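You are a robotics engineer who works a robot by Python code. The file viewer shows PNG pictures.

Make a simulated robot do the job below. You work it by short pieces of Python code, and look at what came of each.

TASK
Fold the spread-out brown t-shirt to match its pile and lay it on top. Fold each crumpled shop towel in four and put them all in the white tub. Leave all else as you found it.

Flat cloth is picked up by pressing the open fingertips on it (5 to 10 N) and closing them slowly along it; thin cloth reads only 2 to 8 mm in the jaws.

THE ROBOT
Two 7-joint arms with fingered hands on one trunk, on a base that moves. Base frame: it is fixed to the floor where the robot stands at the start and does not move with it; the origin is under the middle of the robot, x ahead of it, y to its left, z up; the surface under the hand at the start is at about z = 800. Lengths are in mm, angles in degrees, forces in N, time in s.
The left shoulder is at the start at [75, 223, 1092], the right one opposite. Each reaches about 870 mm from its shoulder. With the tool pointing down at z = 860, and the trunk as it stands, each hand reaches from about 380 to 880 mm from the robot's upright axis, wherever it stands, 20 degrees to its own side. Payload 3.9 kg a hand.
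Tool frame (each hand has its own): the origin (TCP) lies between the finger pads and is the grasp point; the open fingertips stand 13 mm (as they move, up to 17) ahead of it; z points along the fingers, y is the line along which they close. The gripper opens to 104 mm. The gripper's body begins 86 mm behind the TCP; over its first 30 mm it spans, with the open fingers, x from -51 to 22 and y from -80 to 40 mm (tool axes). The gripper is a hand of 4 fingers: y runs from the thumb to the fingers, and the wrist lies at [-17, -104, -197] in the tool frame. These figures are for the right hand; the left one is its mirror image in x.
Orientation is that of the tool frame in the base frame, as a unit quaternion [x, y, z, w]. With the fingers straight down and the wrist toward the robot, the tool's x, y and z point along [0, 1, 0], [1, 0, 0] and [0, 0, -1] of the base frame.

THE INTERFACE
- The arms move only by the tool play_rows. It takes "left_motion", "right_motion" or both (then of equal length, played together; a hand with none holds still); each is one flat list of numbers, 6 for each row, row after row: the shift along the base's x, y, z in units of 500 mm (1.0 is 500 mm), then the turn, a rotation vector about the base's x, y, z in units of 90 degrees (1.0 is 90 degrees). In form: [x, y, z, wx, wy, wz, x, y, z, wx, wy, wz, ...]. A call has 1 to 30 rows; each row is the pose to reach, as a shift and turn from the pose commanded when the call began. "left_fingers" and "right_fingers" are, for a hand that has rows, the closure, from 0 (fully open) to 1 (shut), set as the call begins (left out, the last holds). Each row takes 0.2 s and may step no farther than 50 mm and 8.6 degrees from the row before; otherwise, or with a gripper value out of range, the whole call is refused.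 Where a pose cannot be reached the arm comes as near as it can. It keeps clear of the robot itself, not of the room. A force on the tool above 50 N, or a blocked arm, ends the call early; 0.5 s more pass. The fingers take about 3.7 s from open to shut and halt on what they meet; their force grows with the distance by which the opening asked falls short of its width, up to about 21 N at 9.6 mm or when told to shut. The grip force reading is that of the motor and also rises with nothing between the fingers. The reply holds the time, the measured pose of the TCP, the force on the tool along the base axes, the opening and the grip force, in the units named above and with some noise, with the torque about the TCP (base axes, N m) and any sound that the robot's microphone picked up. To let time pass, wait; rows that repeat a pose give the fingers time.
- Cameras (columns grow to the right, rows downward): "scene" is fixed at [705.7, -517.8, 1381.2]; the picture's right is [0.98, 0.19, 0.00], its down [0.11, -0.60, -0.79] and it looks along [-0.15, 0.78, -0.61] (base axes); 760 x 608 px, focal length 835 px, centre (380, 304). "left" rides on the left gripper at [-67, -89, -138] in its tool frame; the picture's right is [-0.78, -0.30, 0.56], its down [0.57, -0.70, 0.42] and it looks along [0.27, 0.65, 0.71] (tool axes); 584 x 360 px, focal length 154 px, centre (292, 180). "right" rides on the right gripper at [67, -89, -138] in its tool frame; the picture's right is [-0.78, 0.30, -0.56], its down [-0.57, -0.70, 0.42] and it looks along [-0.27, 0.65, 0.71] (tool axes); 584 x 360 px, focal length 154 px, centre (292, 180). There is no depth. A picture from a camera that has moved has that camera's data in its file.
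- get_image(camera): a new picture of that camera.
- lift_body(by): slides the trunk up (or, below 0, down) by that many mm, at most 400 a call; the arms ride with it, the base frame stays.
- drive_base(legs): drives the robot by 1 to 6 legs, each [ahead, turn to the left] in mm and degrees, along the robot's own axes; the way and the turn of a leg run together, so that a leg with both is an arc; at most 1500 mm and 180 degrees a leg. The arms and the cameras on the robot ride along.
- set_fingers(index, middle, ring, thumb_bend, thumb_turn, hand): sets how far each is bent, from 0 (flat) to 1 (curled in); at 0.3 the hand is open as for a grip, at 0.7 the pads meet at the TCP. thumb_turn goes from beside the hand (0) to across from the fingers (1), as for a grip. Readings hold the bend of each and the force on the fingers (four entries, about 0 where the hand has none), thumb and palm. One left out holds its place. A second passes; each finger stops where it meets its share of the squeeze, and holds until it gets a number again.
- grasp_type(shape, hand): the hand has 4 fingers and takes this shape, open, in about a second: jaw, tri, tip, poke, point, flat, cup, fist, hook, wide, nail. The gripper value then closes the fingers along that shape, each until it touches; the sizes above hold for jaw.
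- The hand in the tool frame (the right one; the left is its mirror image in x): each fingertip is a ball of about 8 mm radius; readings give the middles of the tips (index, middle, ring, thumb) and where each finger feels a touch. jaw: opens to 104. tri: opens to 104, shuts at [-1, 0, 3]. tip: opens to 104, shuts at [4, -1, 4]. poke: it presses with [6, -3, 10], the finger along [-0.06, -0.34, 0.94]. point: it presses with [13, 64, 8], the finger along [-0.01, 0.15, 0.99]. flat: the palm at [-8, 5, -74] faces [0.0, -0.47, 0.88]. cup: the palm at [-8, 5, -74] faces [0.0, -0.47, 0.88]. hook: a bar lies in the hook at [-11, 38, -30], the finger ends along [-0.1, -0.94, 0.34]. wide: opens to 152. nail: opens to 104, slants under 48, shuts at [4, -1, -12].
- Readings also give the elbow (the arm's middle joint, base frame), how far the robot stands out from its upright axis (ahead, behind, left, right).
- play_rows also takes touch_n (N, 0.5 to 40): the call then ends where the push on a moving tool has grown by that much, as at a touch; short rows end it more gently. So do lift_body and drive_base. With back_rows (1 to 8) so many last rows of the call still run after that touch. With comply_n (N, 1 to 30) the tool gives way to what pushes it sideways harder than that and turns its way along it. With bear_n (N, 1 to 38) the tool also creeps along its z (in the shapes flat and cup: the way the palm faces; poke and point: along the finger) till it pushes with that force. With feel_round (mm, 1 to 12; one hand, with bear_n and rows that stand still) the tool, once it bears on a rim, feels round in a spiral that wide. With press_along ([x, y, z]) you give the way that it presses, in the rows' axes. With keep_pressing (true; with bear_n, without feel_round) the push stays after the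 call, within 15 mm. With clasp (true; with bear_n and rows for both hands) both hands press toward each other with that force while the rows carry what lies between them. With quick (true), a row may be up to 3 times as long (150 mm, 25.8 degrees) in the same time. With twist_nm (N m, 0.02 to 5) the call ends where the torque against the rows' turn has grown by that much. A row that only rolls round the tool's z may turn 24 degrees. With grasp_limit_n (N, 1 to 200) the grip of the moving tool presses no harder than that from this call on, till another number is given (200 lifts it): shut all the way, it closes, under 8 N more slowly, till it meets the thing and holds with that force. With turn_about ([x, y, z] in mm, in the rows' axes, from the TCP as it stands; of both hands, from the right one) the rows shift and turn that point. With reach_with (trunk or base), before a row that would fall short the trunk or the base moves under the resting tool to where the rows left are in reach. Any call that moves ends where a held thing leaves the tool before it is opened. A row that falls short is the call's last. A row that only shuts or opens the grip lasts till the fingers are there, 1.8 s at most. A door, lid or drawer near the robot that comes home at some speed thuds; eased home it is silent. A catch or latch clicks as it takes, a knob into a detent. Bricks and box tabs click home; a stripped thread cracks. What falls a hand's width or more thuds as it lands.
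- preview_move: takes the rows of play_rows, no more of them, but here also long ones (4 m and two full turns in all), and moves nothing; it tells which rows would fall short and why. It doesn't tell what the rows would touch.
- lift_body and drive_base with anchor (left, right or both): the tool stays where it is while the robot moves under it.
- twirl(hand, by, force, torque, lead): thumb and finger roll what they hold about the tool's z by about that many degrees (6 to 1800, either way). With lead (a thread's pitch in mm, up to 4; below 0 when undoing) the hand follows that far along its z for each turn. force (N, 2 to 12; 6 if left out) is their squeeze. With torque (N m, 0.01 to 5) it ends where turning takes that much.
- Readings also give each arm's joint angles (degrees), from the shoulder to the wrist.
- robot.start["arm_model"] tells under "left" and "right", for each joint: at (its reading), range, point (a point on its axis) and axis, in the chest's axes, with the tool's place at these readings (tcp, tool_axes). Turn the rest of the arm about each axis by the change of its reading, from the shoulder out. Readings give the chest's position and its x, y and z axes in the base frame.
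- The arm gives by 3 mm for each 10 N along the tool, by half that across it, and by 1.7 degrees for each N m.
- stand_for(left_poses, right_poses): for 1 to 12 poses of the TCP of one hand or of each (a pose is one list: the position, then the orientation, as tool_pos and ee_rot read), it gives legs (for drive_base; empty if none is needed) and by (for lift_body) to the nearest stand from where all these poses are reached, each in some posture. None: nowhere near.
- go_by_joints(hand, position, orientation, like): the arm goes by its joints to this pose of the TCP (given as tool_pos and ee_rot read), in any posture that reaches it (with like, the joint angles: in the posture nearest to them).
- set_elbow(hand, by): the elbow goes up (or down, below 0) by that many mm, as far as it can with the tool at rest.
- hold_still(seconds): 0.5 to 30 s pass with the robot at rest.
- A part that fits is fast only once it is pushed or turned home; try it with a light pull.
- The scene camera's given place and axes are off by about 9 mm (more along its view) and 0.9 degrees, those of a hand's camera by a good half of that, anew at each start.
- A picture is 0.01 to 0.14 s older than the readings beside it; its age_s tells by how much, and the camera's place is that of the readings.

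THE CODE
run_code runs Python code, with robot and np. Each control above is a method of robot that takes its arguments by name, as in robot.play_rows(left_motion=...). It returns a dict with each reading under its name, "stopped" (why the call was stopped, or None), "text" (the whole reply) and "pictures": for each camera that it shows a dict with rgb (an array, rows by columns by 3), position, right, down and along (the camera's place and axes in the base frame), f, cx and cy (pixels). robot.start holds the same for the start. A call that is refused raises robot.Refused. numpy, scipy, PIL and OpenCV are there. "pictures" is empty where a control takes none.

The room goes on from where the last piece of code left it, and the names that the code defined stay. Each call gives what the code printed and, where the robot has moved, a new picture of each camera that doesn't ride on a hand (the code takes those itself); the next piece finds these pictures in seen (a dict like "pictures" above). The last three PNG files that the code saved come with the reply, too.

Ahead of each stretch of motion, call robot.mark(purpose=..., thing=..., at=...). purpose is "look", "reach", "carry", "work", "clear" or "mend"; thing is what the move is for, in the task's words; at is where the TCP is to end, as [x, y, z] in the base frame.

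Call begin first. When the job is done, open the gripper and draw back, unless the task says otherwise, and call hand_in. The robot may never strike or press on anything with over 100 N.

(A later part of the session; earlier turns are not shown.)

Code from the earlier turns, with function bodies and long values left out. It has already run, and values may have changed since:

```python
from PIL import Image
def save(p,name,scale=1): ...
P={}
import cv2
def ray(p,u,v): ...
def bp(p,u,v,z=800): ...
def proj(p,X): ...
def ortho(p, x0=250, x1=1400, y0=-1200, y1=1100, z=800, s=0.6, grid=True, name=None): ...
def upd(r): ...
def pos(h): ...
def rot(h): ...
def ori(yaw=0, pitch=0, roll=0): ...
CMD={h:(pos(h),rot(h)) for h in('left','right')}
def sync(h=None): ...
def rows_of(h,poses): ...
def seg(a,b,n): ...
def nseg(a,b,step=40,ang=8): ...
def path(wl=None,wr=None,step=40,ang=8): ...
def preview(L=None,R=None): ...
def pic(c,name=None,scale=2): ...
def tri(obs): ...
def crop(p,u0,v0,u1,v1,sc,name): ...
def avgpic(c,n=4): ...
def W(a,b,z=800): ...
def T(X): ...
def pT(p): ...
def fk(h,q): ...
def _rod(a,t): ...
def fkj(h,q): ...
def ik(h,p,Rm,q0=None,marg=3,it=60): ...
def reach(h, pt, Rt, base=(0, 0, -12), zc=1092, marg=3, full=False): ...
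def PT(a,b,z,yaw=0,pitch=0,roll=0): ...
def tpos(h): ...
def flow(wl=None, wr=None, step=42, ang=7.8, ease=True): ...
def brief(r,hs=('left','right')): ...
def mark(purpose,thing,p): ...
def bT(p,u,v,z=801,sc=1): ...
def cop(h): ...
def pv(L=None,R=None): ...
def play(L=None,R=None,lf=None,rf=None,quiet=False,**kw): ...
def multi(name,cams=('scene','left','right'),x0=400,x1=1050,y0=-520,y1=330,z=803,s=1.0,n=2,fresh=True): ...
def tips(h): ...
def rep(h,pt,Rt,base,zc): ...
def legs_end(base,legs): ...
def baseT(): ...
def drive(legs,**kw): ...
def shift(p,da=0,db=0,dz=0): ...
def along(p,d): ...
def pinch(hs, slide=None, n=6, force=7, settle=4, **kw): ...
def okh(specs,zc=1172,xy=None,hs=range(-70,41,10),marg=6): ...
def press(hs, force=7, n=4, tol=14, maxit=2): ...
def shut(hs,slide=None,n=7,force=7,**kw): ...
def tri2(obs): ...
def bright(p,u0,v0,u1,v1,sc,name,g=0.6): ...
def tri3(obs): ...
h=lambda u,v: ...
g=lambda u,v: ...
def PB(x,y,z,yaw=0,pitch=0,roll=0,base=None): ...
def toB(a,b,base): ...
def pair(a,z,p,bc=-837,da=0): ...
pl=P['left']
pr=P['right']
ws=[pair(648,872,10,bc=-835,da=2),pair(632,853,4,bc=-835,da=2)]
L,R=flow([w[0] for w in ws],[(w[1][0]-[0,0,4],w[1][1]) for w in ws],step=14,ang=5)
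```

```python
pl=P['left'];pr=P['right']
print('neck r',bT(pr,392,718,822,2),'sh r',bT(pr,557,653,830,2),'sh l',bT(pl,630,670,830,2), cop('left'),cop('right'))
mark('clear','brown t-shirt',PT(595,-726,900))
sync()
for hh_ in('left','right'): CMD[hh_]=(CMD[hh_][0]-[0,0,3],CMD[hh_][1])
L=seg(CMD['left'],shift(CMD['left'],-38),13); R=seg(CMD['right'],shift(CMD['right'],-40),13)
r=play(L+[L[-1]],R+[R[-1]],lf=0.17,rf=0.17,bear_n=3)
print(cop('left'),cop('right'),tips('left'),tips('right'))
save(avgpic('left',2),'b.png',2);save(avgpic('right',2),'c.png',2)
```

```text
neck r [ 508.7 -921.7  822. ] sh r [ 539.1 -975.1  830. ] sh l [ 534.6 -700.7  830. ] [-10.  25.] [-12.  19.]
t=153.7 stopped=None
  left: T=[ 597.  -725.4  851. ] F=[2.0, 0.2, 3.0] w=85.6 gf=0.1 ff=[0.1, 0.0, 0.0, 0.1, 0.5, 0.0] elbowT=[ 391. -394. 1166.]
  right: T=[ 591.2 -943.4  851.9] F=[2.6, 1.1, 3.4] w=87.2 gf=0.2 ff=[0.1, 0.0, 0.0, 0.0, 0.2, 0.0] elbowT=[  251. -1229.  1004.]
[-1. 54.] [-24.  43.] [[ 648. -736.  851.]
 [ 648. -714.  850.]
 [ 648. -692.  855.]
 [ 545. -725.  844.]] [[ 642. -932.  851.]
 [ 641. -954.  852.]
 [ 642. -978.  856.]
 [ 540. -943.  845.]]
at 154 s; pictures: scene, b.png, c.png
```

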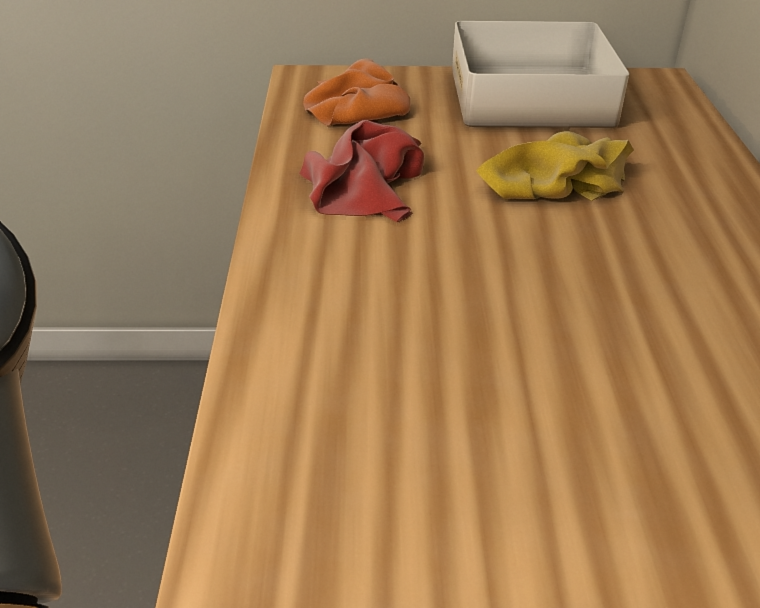

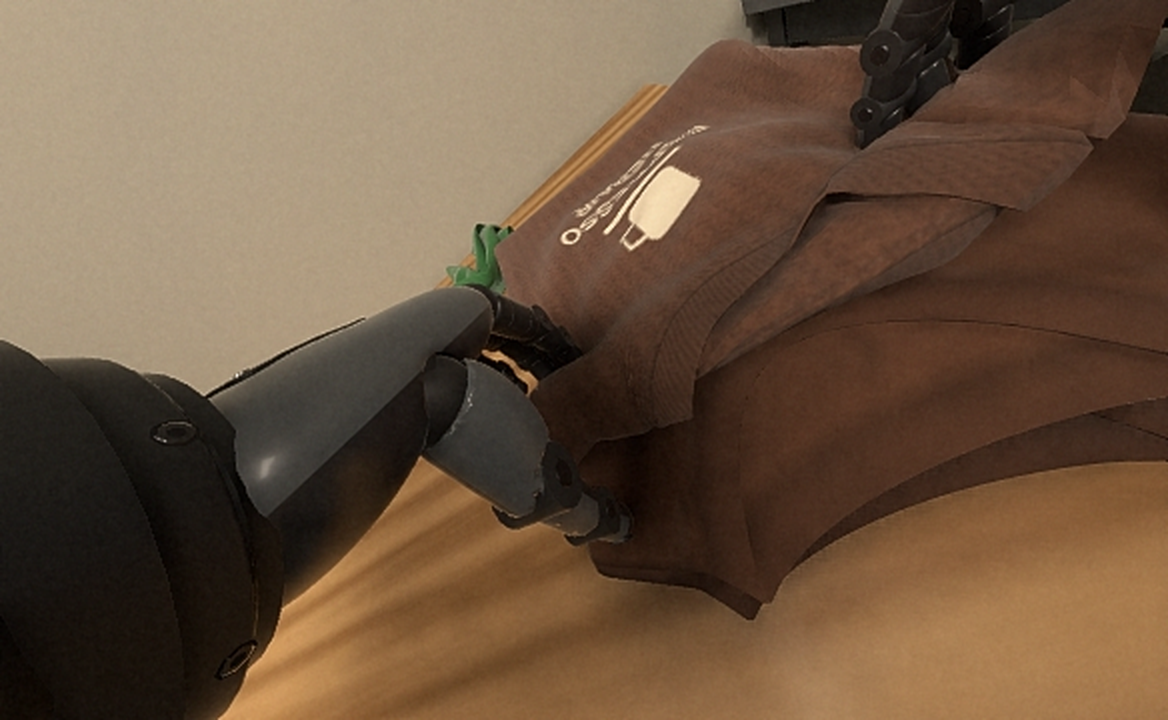

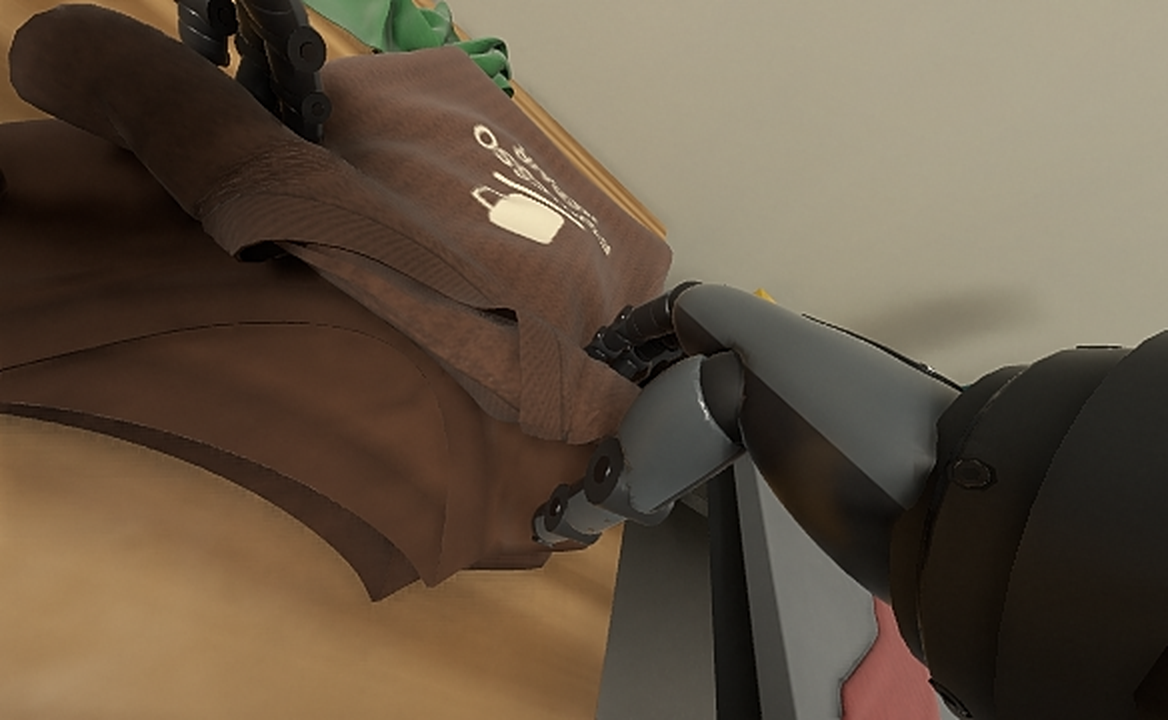

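```python
L,R=flow([PT(597,-722,905,0,4),PT(540,-715,935,0,8)],[PT(591,-946,905,0,4),PT(540,-955,935,0,8)],step=25)
if pv(L,R):
    play(L,R)
    multi('a.png',cams=('left','right'),x0=480,x1=900,y0=-1020,y1=-650,s=1.7,z=850,n=3)
    bright(P['left'],250,20,584,300,3.6,'b.png');bright(P['right'],0,20,334,300,3.6,'c.png')
```

```text
every row is in reach
t=155.8 stopped=None
  left: T=[ 538.9 -715.1  935.2] F=[-0.2, 0.4, -0.1] w=85.0 gf=0.1 ff=[0.0, 0.1, 0.0, 0.0, 0.0, 0.0] elbowT=[ 363. -364. 1201.]
  right: T=[ 538.7 -955.   935.6] F=[0.2, 0.3, -0.3] w=87.2 gf=0.0 ff=[0.0, 0.0, 0.1, 0.0, 0.0, 0.1] elbowT=[  211. -1221.   978.]
at 156 s; pictures: scene, a.png, b.png, c.png
```

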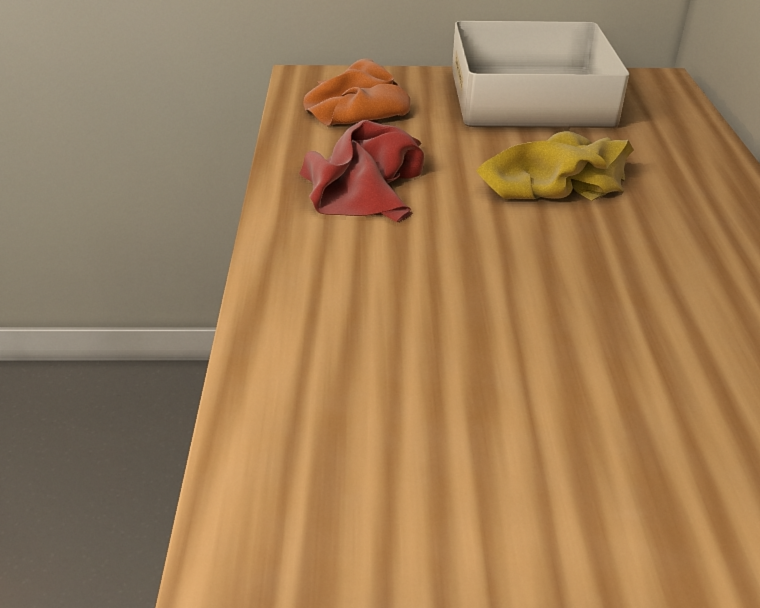

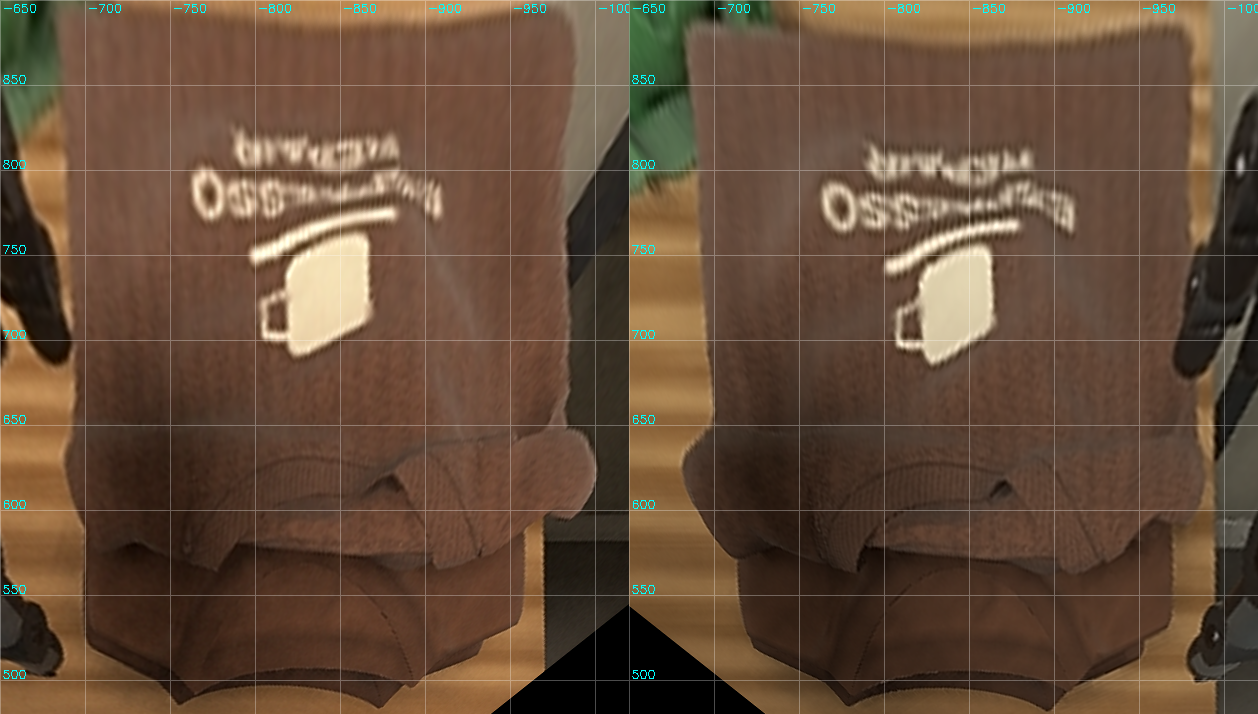

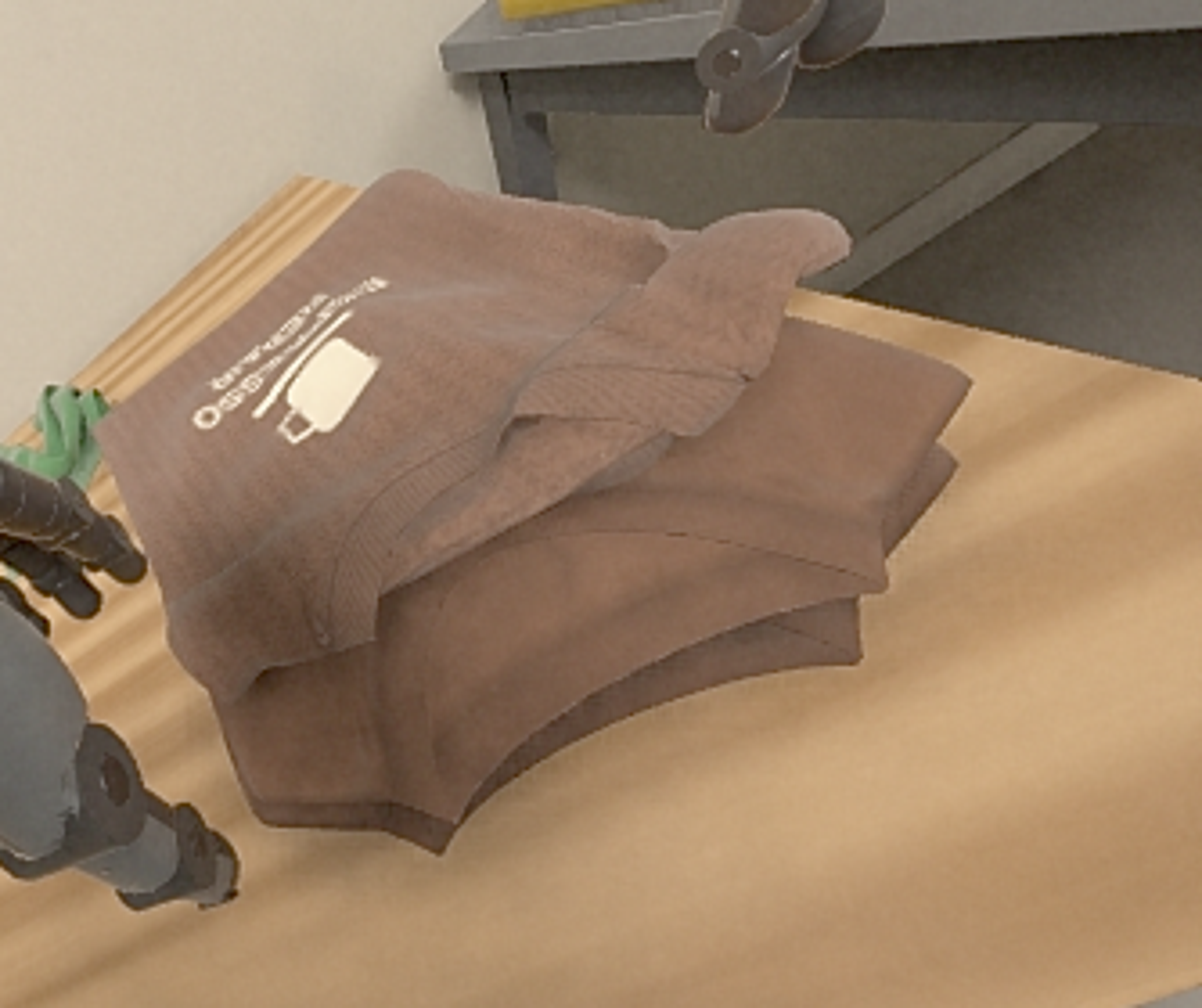

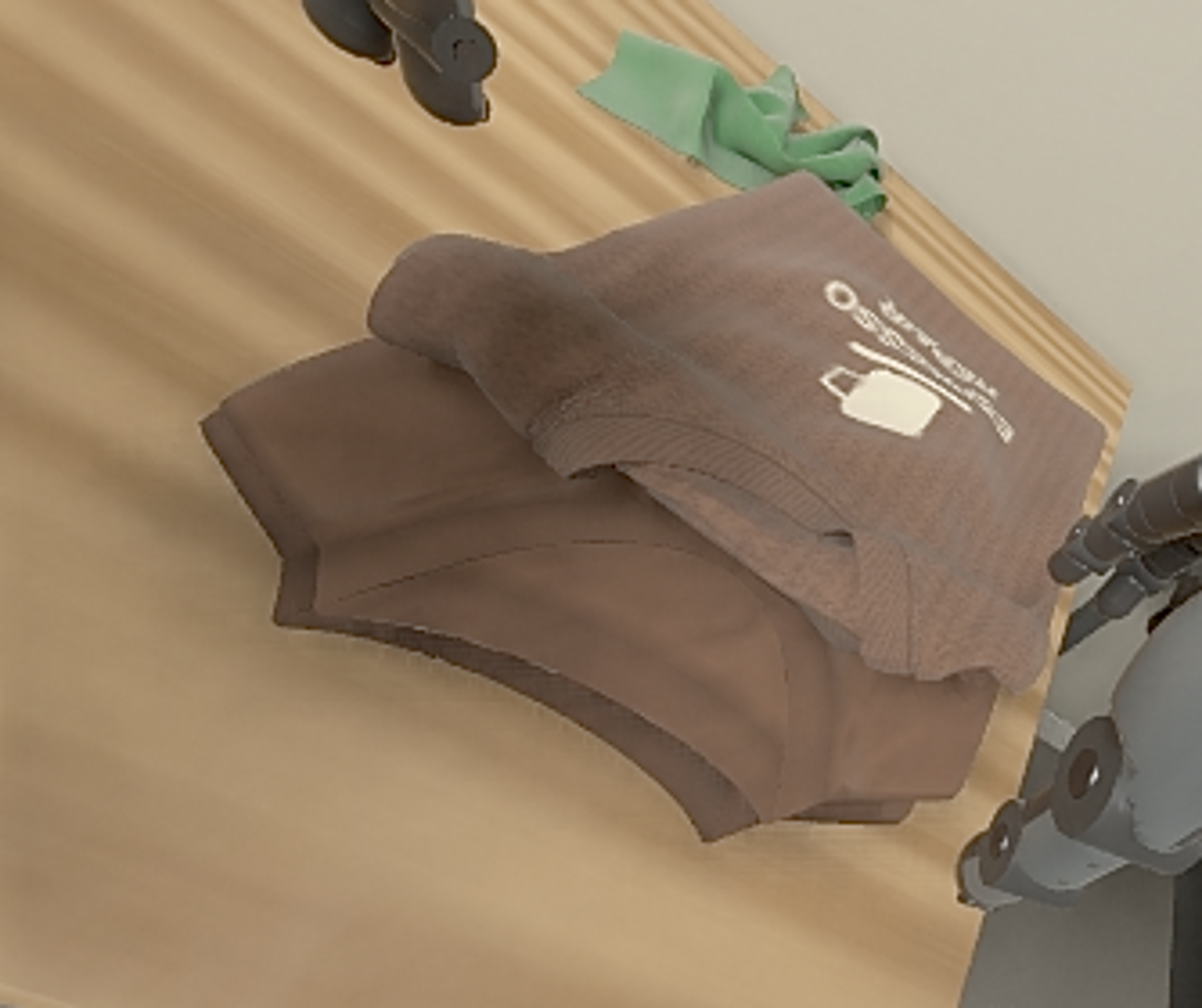

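```python
def at_tip(p,R_,off): return (np.asarray(p)-R_.apply(off),R_)
def TH_(a,b,z,yaw,pitch,w=60,roll=0):
    p,R_=PT(a,b,z,yaw,pitch,roll); return at_tip(p,R_,[0,-(w/2+8),2])
wl=[PT(560,-665,935,-45,30),TH_(606,-650,862,-90,55)]
wr=[PT(560,-1010,935,45,30),TH_(610,-1025,862,90,55)]
L,R=flow(wl,wr,step=35)
print([T(w[0]) for w in wl+wr])
if pv(L,R):
    mark('mend','brown t-shirt',wl[-1])
    r=play(L,R,lf=0.42,rf=0.42); print(tips('left'),tips('right'))
    bright(avgpic('left',4),200,60,500,300,4,'b.png');bright(avgpic('right',4),84,60,384,300,4,'c.png')
```

```text
[array([ 560., -665.,  935.]), array([ 606.        , -670.15760049,  894.27493056]), array([  560., -1010.,   935.]), array([  610.        , -1004.84239951,   894.27493056])]
every row is in reach
t=159.1 stopped=None
  left: T=[ 604.6 -670.6  894.1] F=[-0.3, 0.2, -0.6] w=62.0 gf=0.1 ff=[0.0, 0.1, 0.0, 0.0, 0.0, 0.0] elbowT=[ 322. -356. 1076.]
  right: T=[  609.1 -1004.9   894.4] F=[-0.3, -0.5, 1.7] w=58.8 gf=0.0 ff=[0.0, 0.0, 0.0, 0.0, 0.0, 0.0] elbowT=[  286. -1131.   945.]
[[ 595. -695.  922.]
 [ 616. -696.  923.]
 [ 637. -692.  925.]
 [ 605. -651.  862.]] [[  599.  -980.   923.]
 [  621.  -980.   923.]
 [  642.  -982.   925.]
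 [  608. -1026.   861.]]
at 159 s; pictures: scene, b.png, c.png
```

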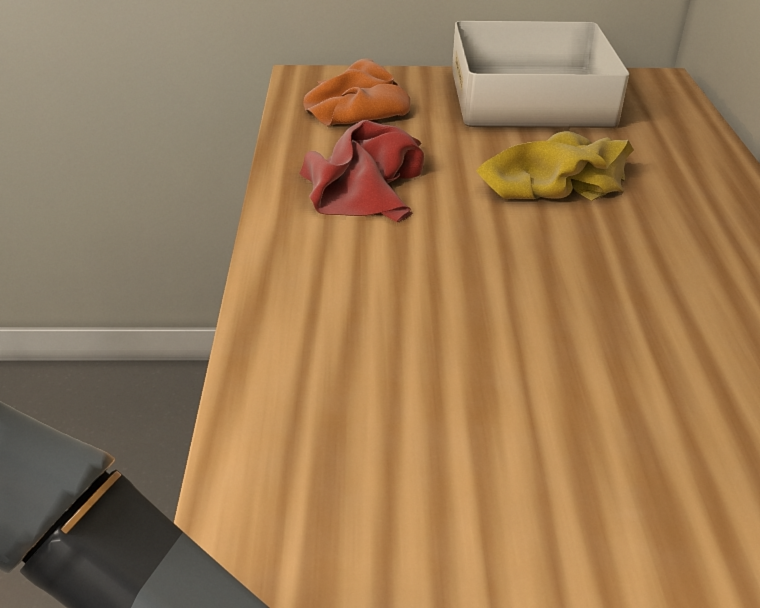

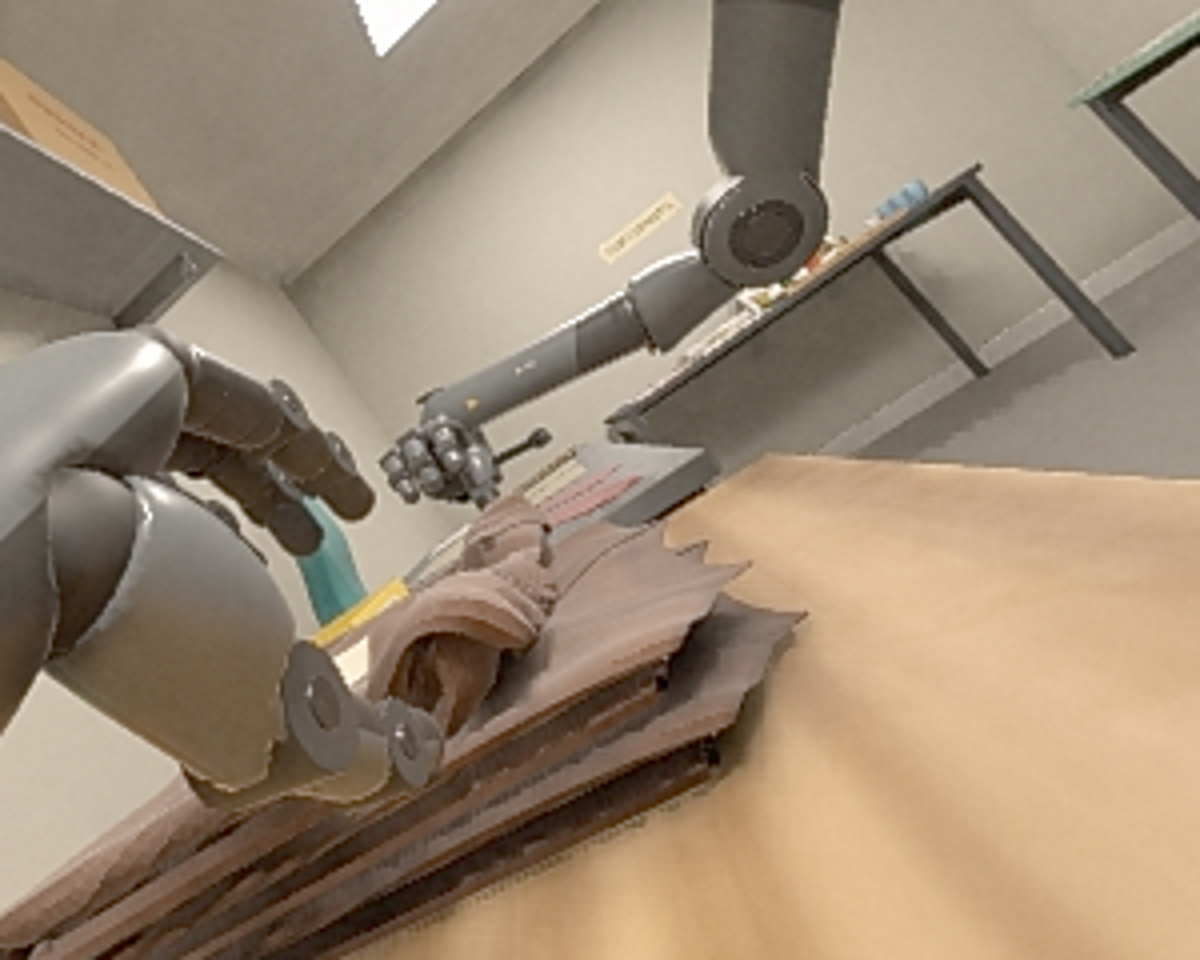

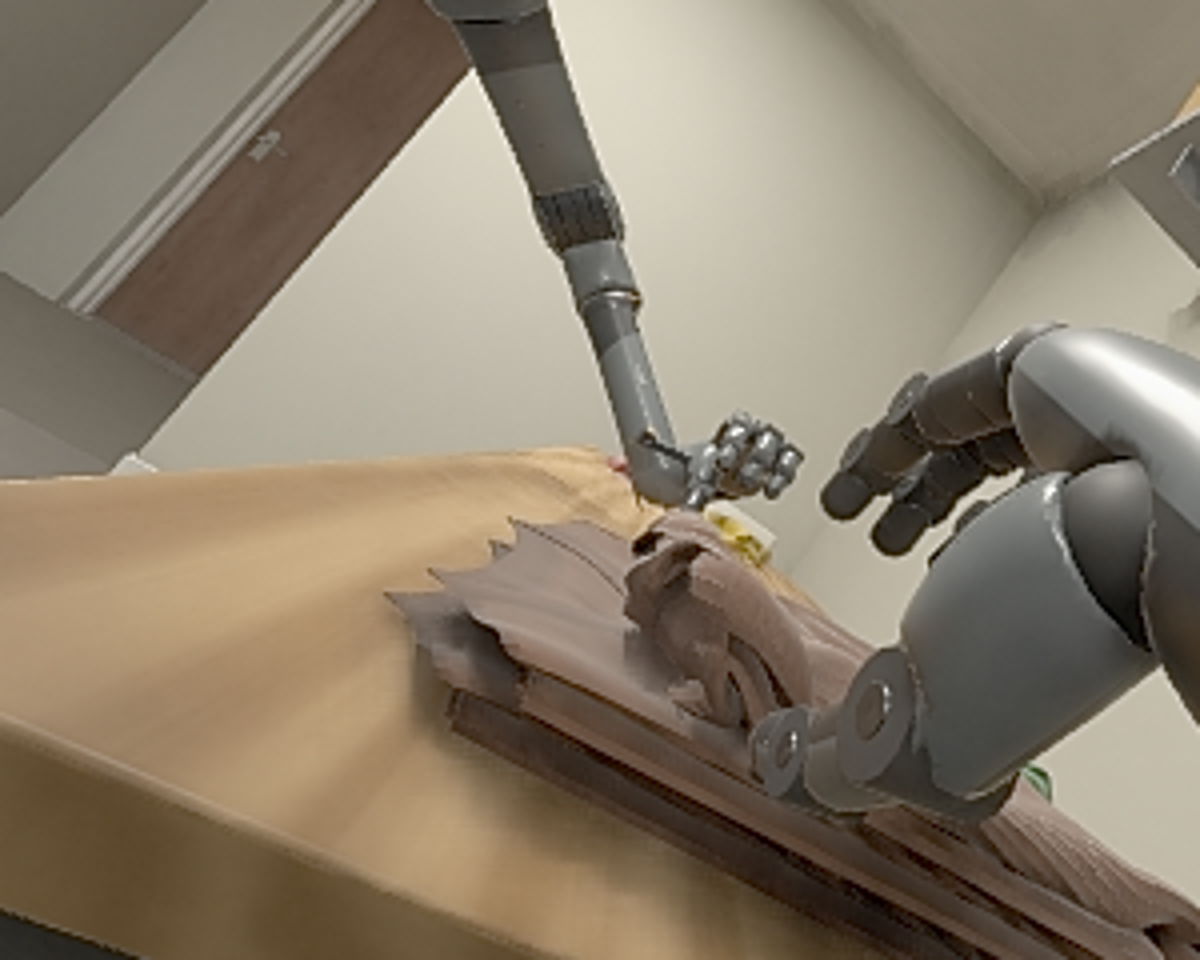

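```python
def planeview(p,o,eu,ev,u0,u1,v0,v1,s=3,g=0.6,st=20,name=None):
    # plane in bench frame: o+u*eu+v*ev ; v up
    Wd=int((u1-u0)*s);H=int((v1-v0)*s)
    uu=u0+(np.arange(Wd)+.5)/s; vv=v1-(np.arange(H)+.5)/s
    X=np.array(o)+uu[None,:,None]*np.array(eu)+vv[:,None,None]*np.array(ev)
    uv,zc=proj(pT(p),X); uv[zc<1]=-100
    src=(255*(np.asarray(p['rgb'])/255.)**g).astype(np.uint8)
    im=np.ascontiguousarray(cv2.remap(src,uv[...,0].astype(np.float32),uv[...,1].astype(np.float32),cv2.INTER_CUBIC)); ov=im.copy()
    for u in range(int(np.ceil(u0/st)*st),int(u1)+1,st): cv2.line(ov,(int((u-u0)*s),0),(int((u-u0)*s),H),(255,255,255),1)
    for v in range(int(np.ceil(v0/st)*st),int(v1)+1,st): cv2.line(ov,(0,int((v1-v)*s)),(Wd,int((v1-v)*s)),(255,255,255),1)
    im=cv2.addWeighted(ov,0.25,im,0.75,0)
    for u in range(int(np.ceil(u0/st)*st),int(u1)+1,st): cv2.putText(im,str(u),(int((u-u0)*s)+2,12),cv2.FONT_HERSHEY_SIMPLEX,0.4,(0,0,255),1)
    for v in range(int(np.ceil(v0/st)*st),int(v1)+1,st): cv2.putText(im,str(v),(2,int((v1-v)*s)-2),cv2.FONT_HERSHEY_SIMPLEX,0.4,(0,0,255),1)
    if name: Image.fromarray(im).save(name)
    return im
Image.fromarray(np.vstack([planeview(P['left'],(0,-700,0),(1,0,0),(0,0,1),490,700,790,900,5),planeview(P['right'],(0,-973,0),(1,0,0),(0,0,1),490,700,790,900,5)])).save('a.png')
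```

```text
at 159 s; pictures: a.png
```

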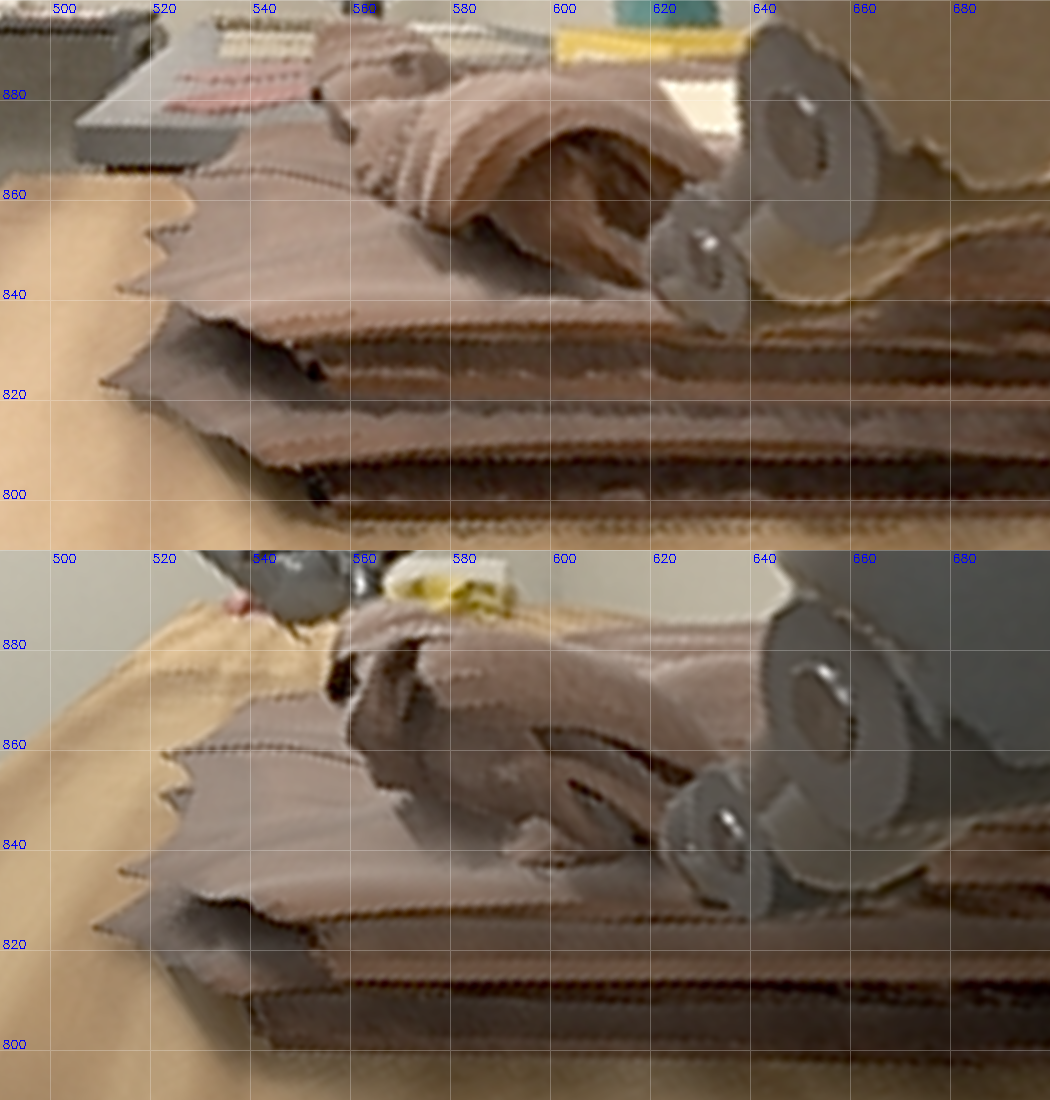

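```python
pl0,pr0=P['left'],P['right']
L,R=flow([TH_(608,-682,854,-90,58,62)],[TH_(610,-994,850,90,58,59)],step=14)
r=play(L,R); print(tips('left'),tips('right'))
pl=avgpic('left',4);pr=avgpic('right',4)
Image.fromarray(np.vstack([planeview(pl,(0,-700,0),(1,0,0),(0,0,1),520,680,810,900,7),planeview(pr,(0,-973,0),(1,0,0),(0,0,1),520,680,810,900,7)])).save('a.png')
```

```text
t=160.4 stopped=None
  left: T=[ 607.2 -701.3  888.2] F=[-0.5, 0.5, -0.3] w=62.0 gf=0.2 ff=[0.0, 0.0, 0.0, 0.1, 0.1, 0.0] elbowT=[ 330. -371. 1060.]
  right: T=[ 609.3 -975.4  882.9] F=[-0.1, -0.6, 1.4] w=58.8 gf=0.1 ff=[0.0, 0.1, 0.0, 0.0, 0.0, 0.0] elbowT=[  284. -1115.   936.]
[[ 597. -724.  917.]
 [ 618. -725.  918.]
 [ 640. -722.  920.]
 [ 608. -683.  855.]] [[ 600. -952.  913.]
 [ 621. -952.  913.]
 [ 642. -955.  915.]
 [ 609. -995.  849.]]
at 160 s; pictures: scene, a.png
```

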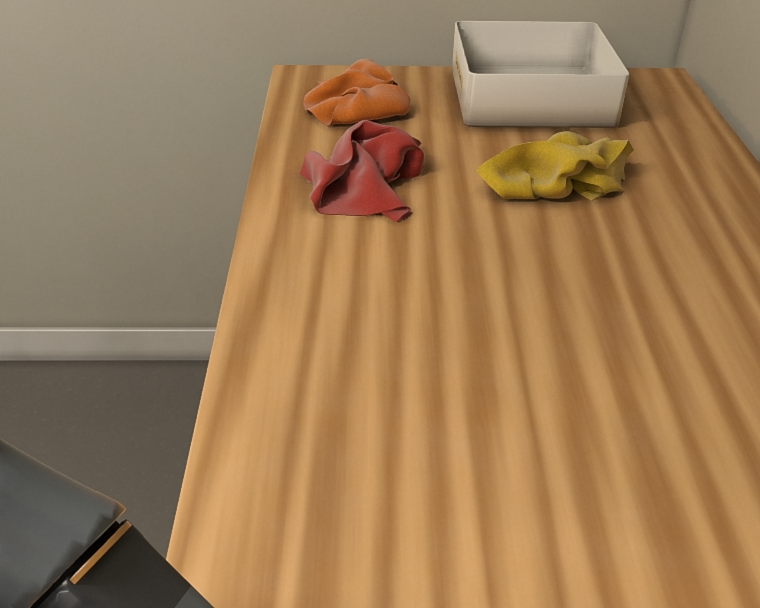

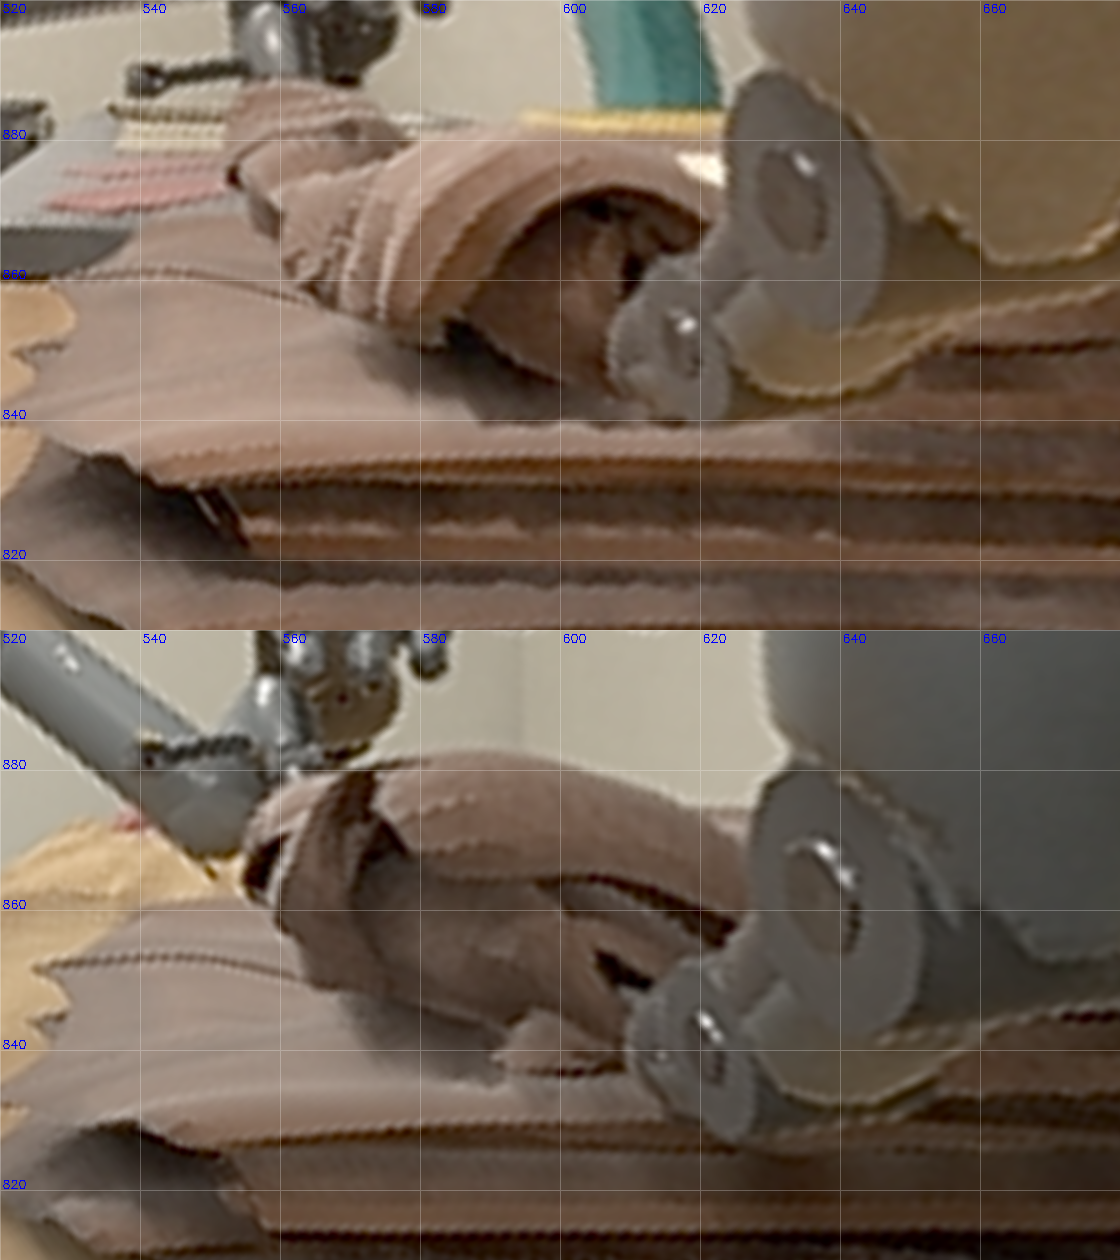

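```python
L,R=flow([TH_(614,-705,852,-90,60,62),TH_(617,-742,852,-90,62,62)],[TH_(612,-972,850,90,60,59),TH_(614,-938,851,90,62,59)],step=11)
r=play(L,R); print(tips('left'),tips('right'))
pl=avgpic('left',4);pr=avgpic('right',4)
bright(pl,200,100,460,310,4.5,'b.png');bright(pr,124,100,384,310,4.5,'c.png')
```

```text
t=162.2 stopped=None
  left: T=[ 616.  -758.2  886.8] F=[-0.1, 0.9, -0.1] w=60.8 gf=0.1 ff=[0.0, 0.0, 0.0, 0.0, 0.0, 0.0] elbowT=[ 346. -402. 1038.]
  right: T=[ 613.4 -922.2  885.1] F=[0.0, -1.1, 1.6] w=59.0 gf=0.1 ff=[0.0, 0.1, 0.0, 0.1, 0.0, 0.1] elbowT=[  284. -1089.   926.]
[[ 606. -779.  917.]
 [ 627. -780.  918.]
 [ 648. -776.  920.]
 [ 616. -742.  850.]] [[ 604. -901.  916.]
 [ 625. -901.  917.]
 [ 646. -904.  919.]
 [ 614. -939.  850.]]
at 163 s; pictures: scene, b.png, c.png
```

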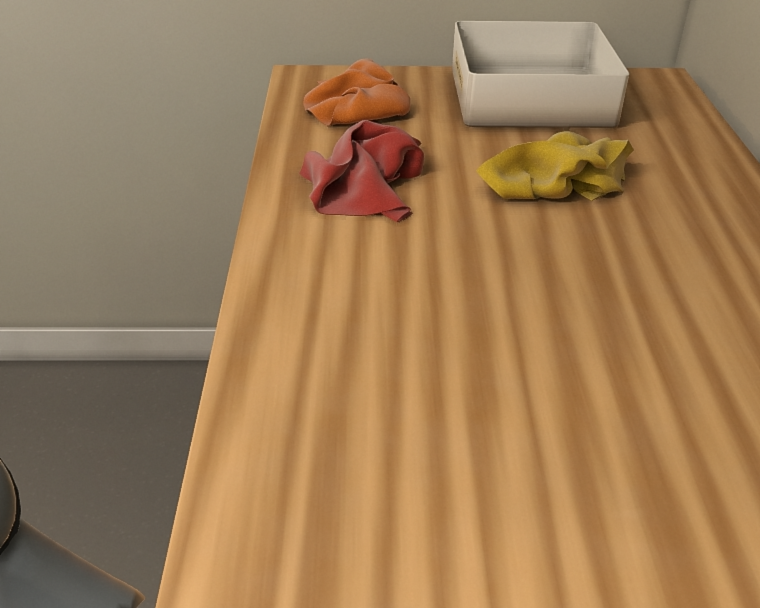

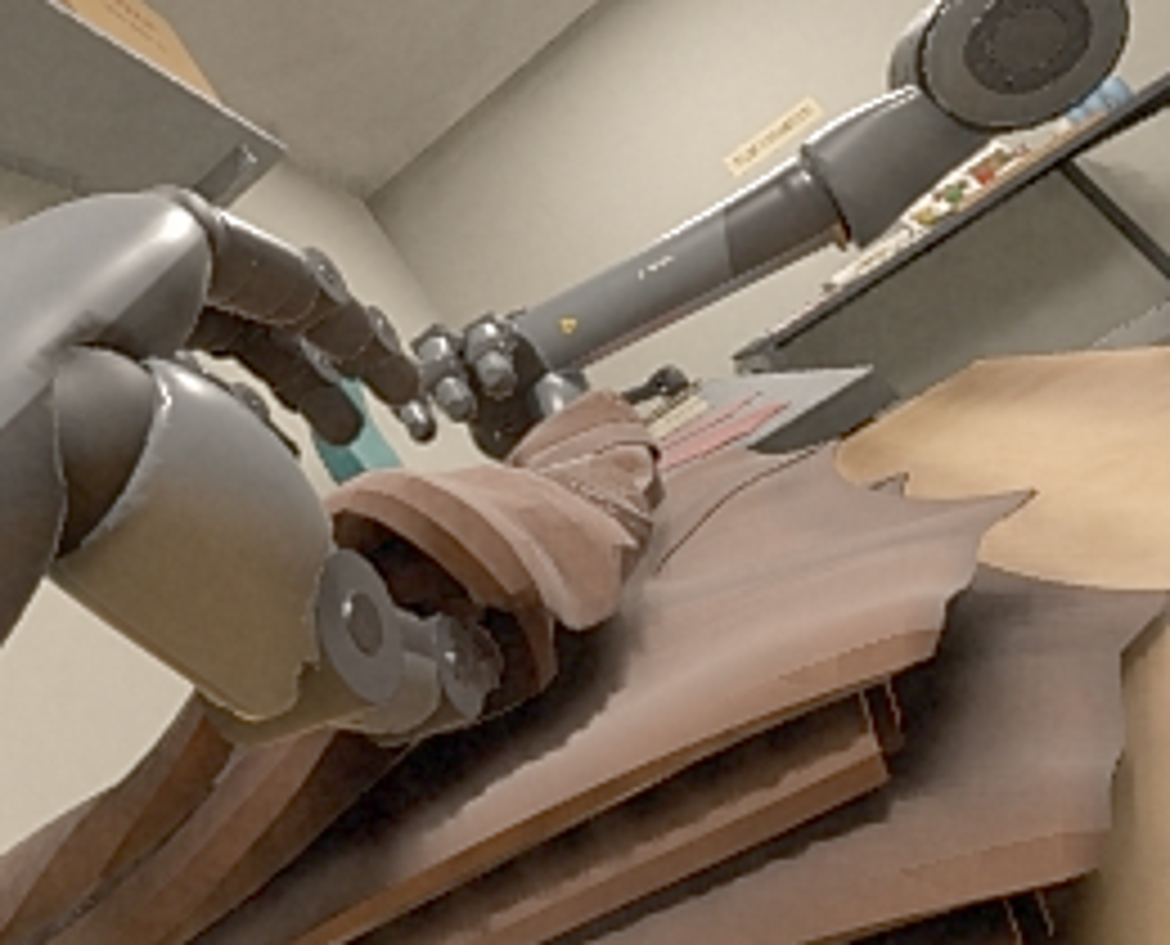

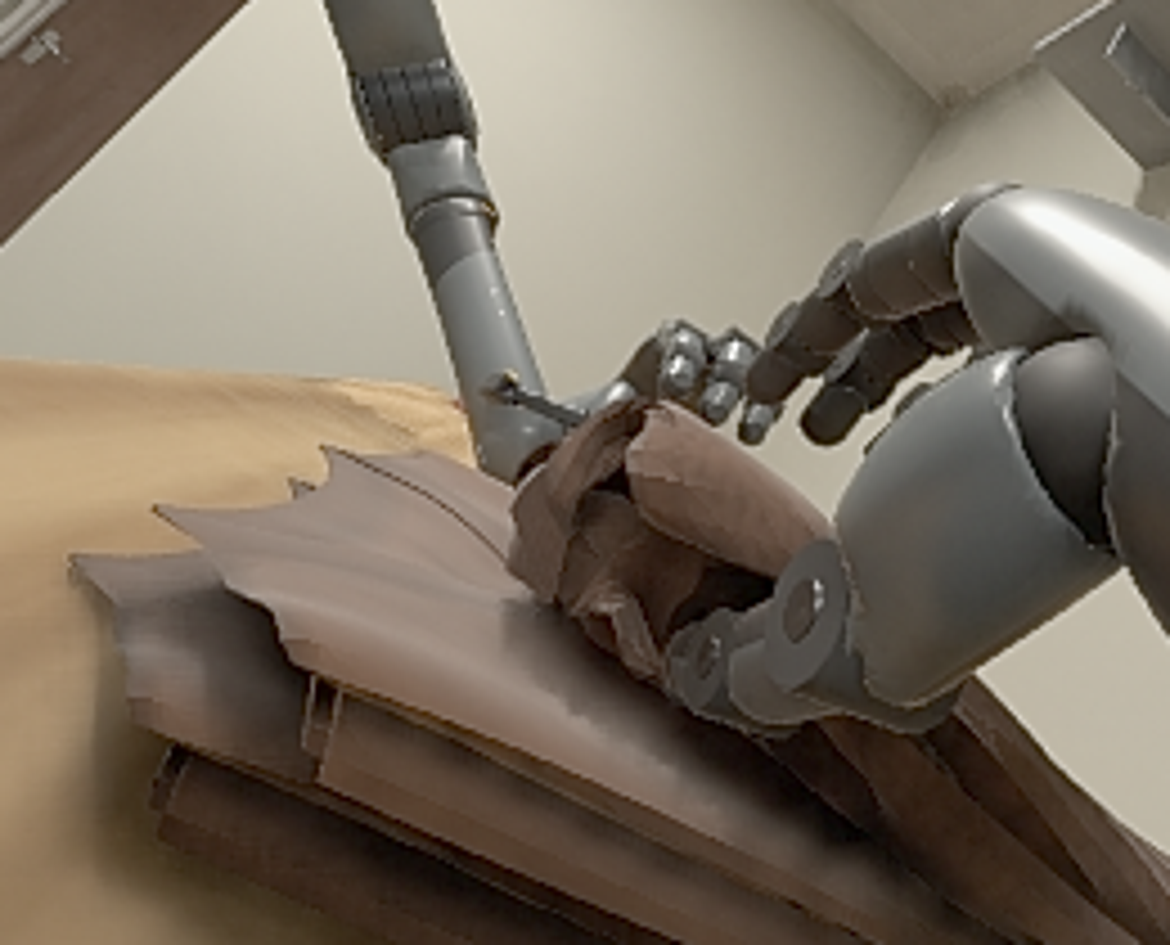

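```python
L,R=flow([TH_(614,-740,872,-90,66,62),TH_(604,-733,895,-90,70,62)],[TH_(611,-940,872,90,66,59),TH_(601,-944,895,90,70,59)],step=11)
r=play(L,R); print(tips('left'),tips('right'))
pl=avgpic('left',4);pr=avgpic('right',4)
bright(pl,200,100,480,350,4,'b.png');bright(pr,104,100,384,350,4,'c.png')
```

```text
t=164.3 stopped=None
  left: T=[ 602.7 -744.7  932.4] F=[-0.1, 0.6, -0.8] w=60.0 gf=0.1 ff=[0.0, 0.0, 0.0, 0.0, 0.0, 0.1] elbowT=[ 329. -383. 1039.]
  right: T=[ 600.1 -933.9  930.9] F=[-0.3, -0.5, 1.2] w=61.7 gf=0.0 ff=[0.1, 0.0, 0.0, 0.0, 0.1, 0.1] elbowT=[  270. -1087.   919.]
[[ 593. -761.  965.]
 [ 614. -762.  967.]
 [ 635. -758.  968.]
 [ 603. -733.  894.]] [[ 590. -917.  965.]
 [ 612. -917.  965.]
 [ 633. -920.  966.]
 [ 600. -945.  894.]]
at 164 s; pictures: scene, b.png, c.png
```

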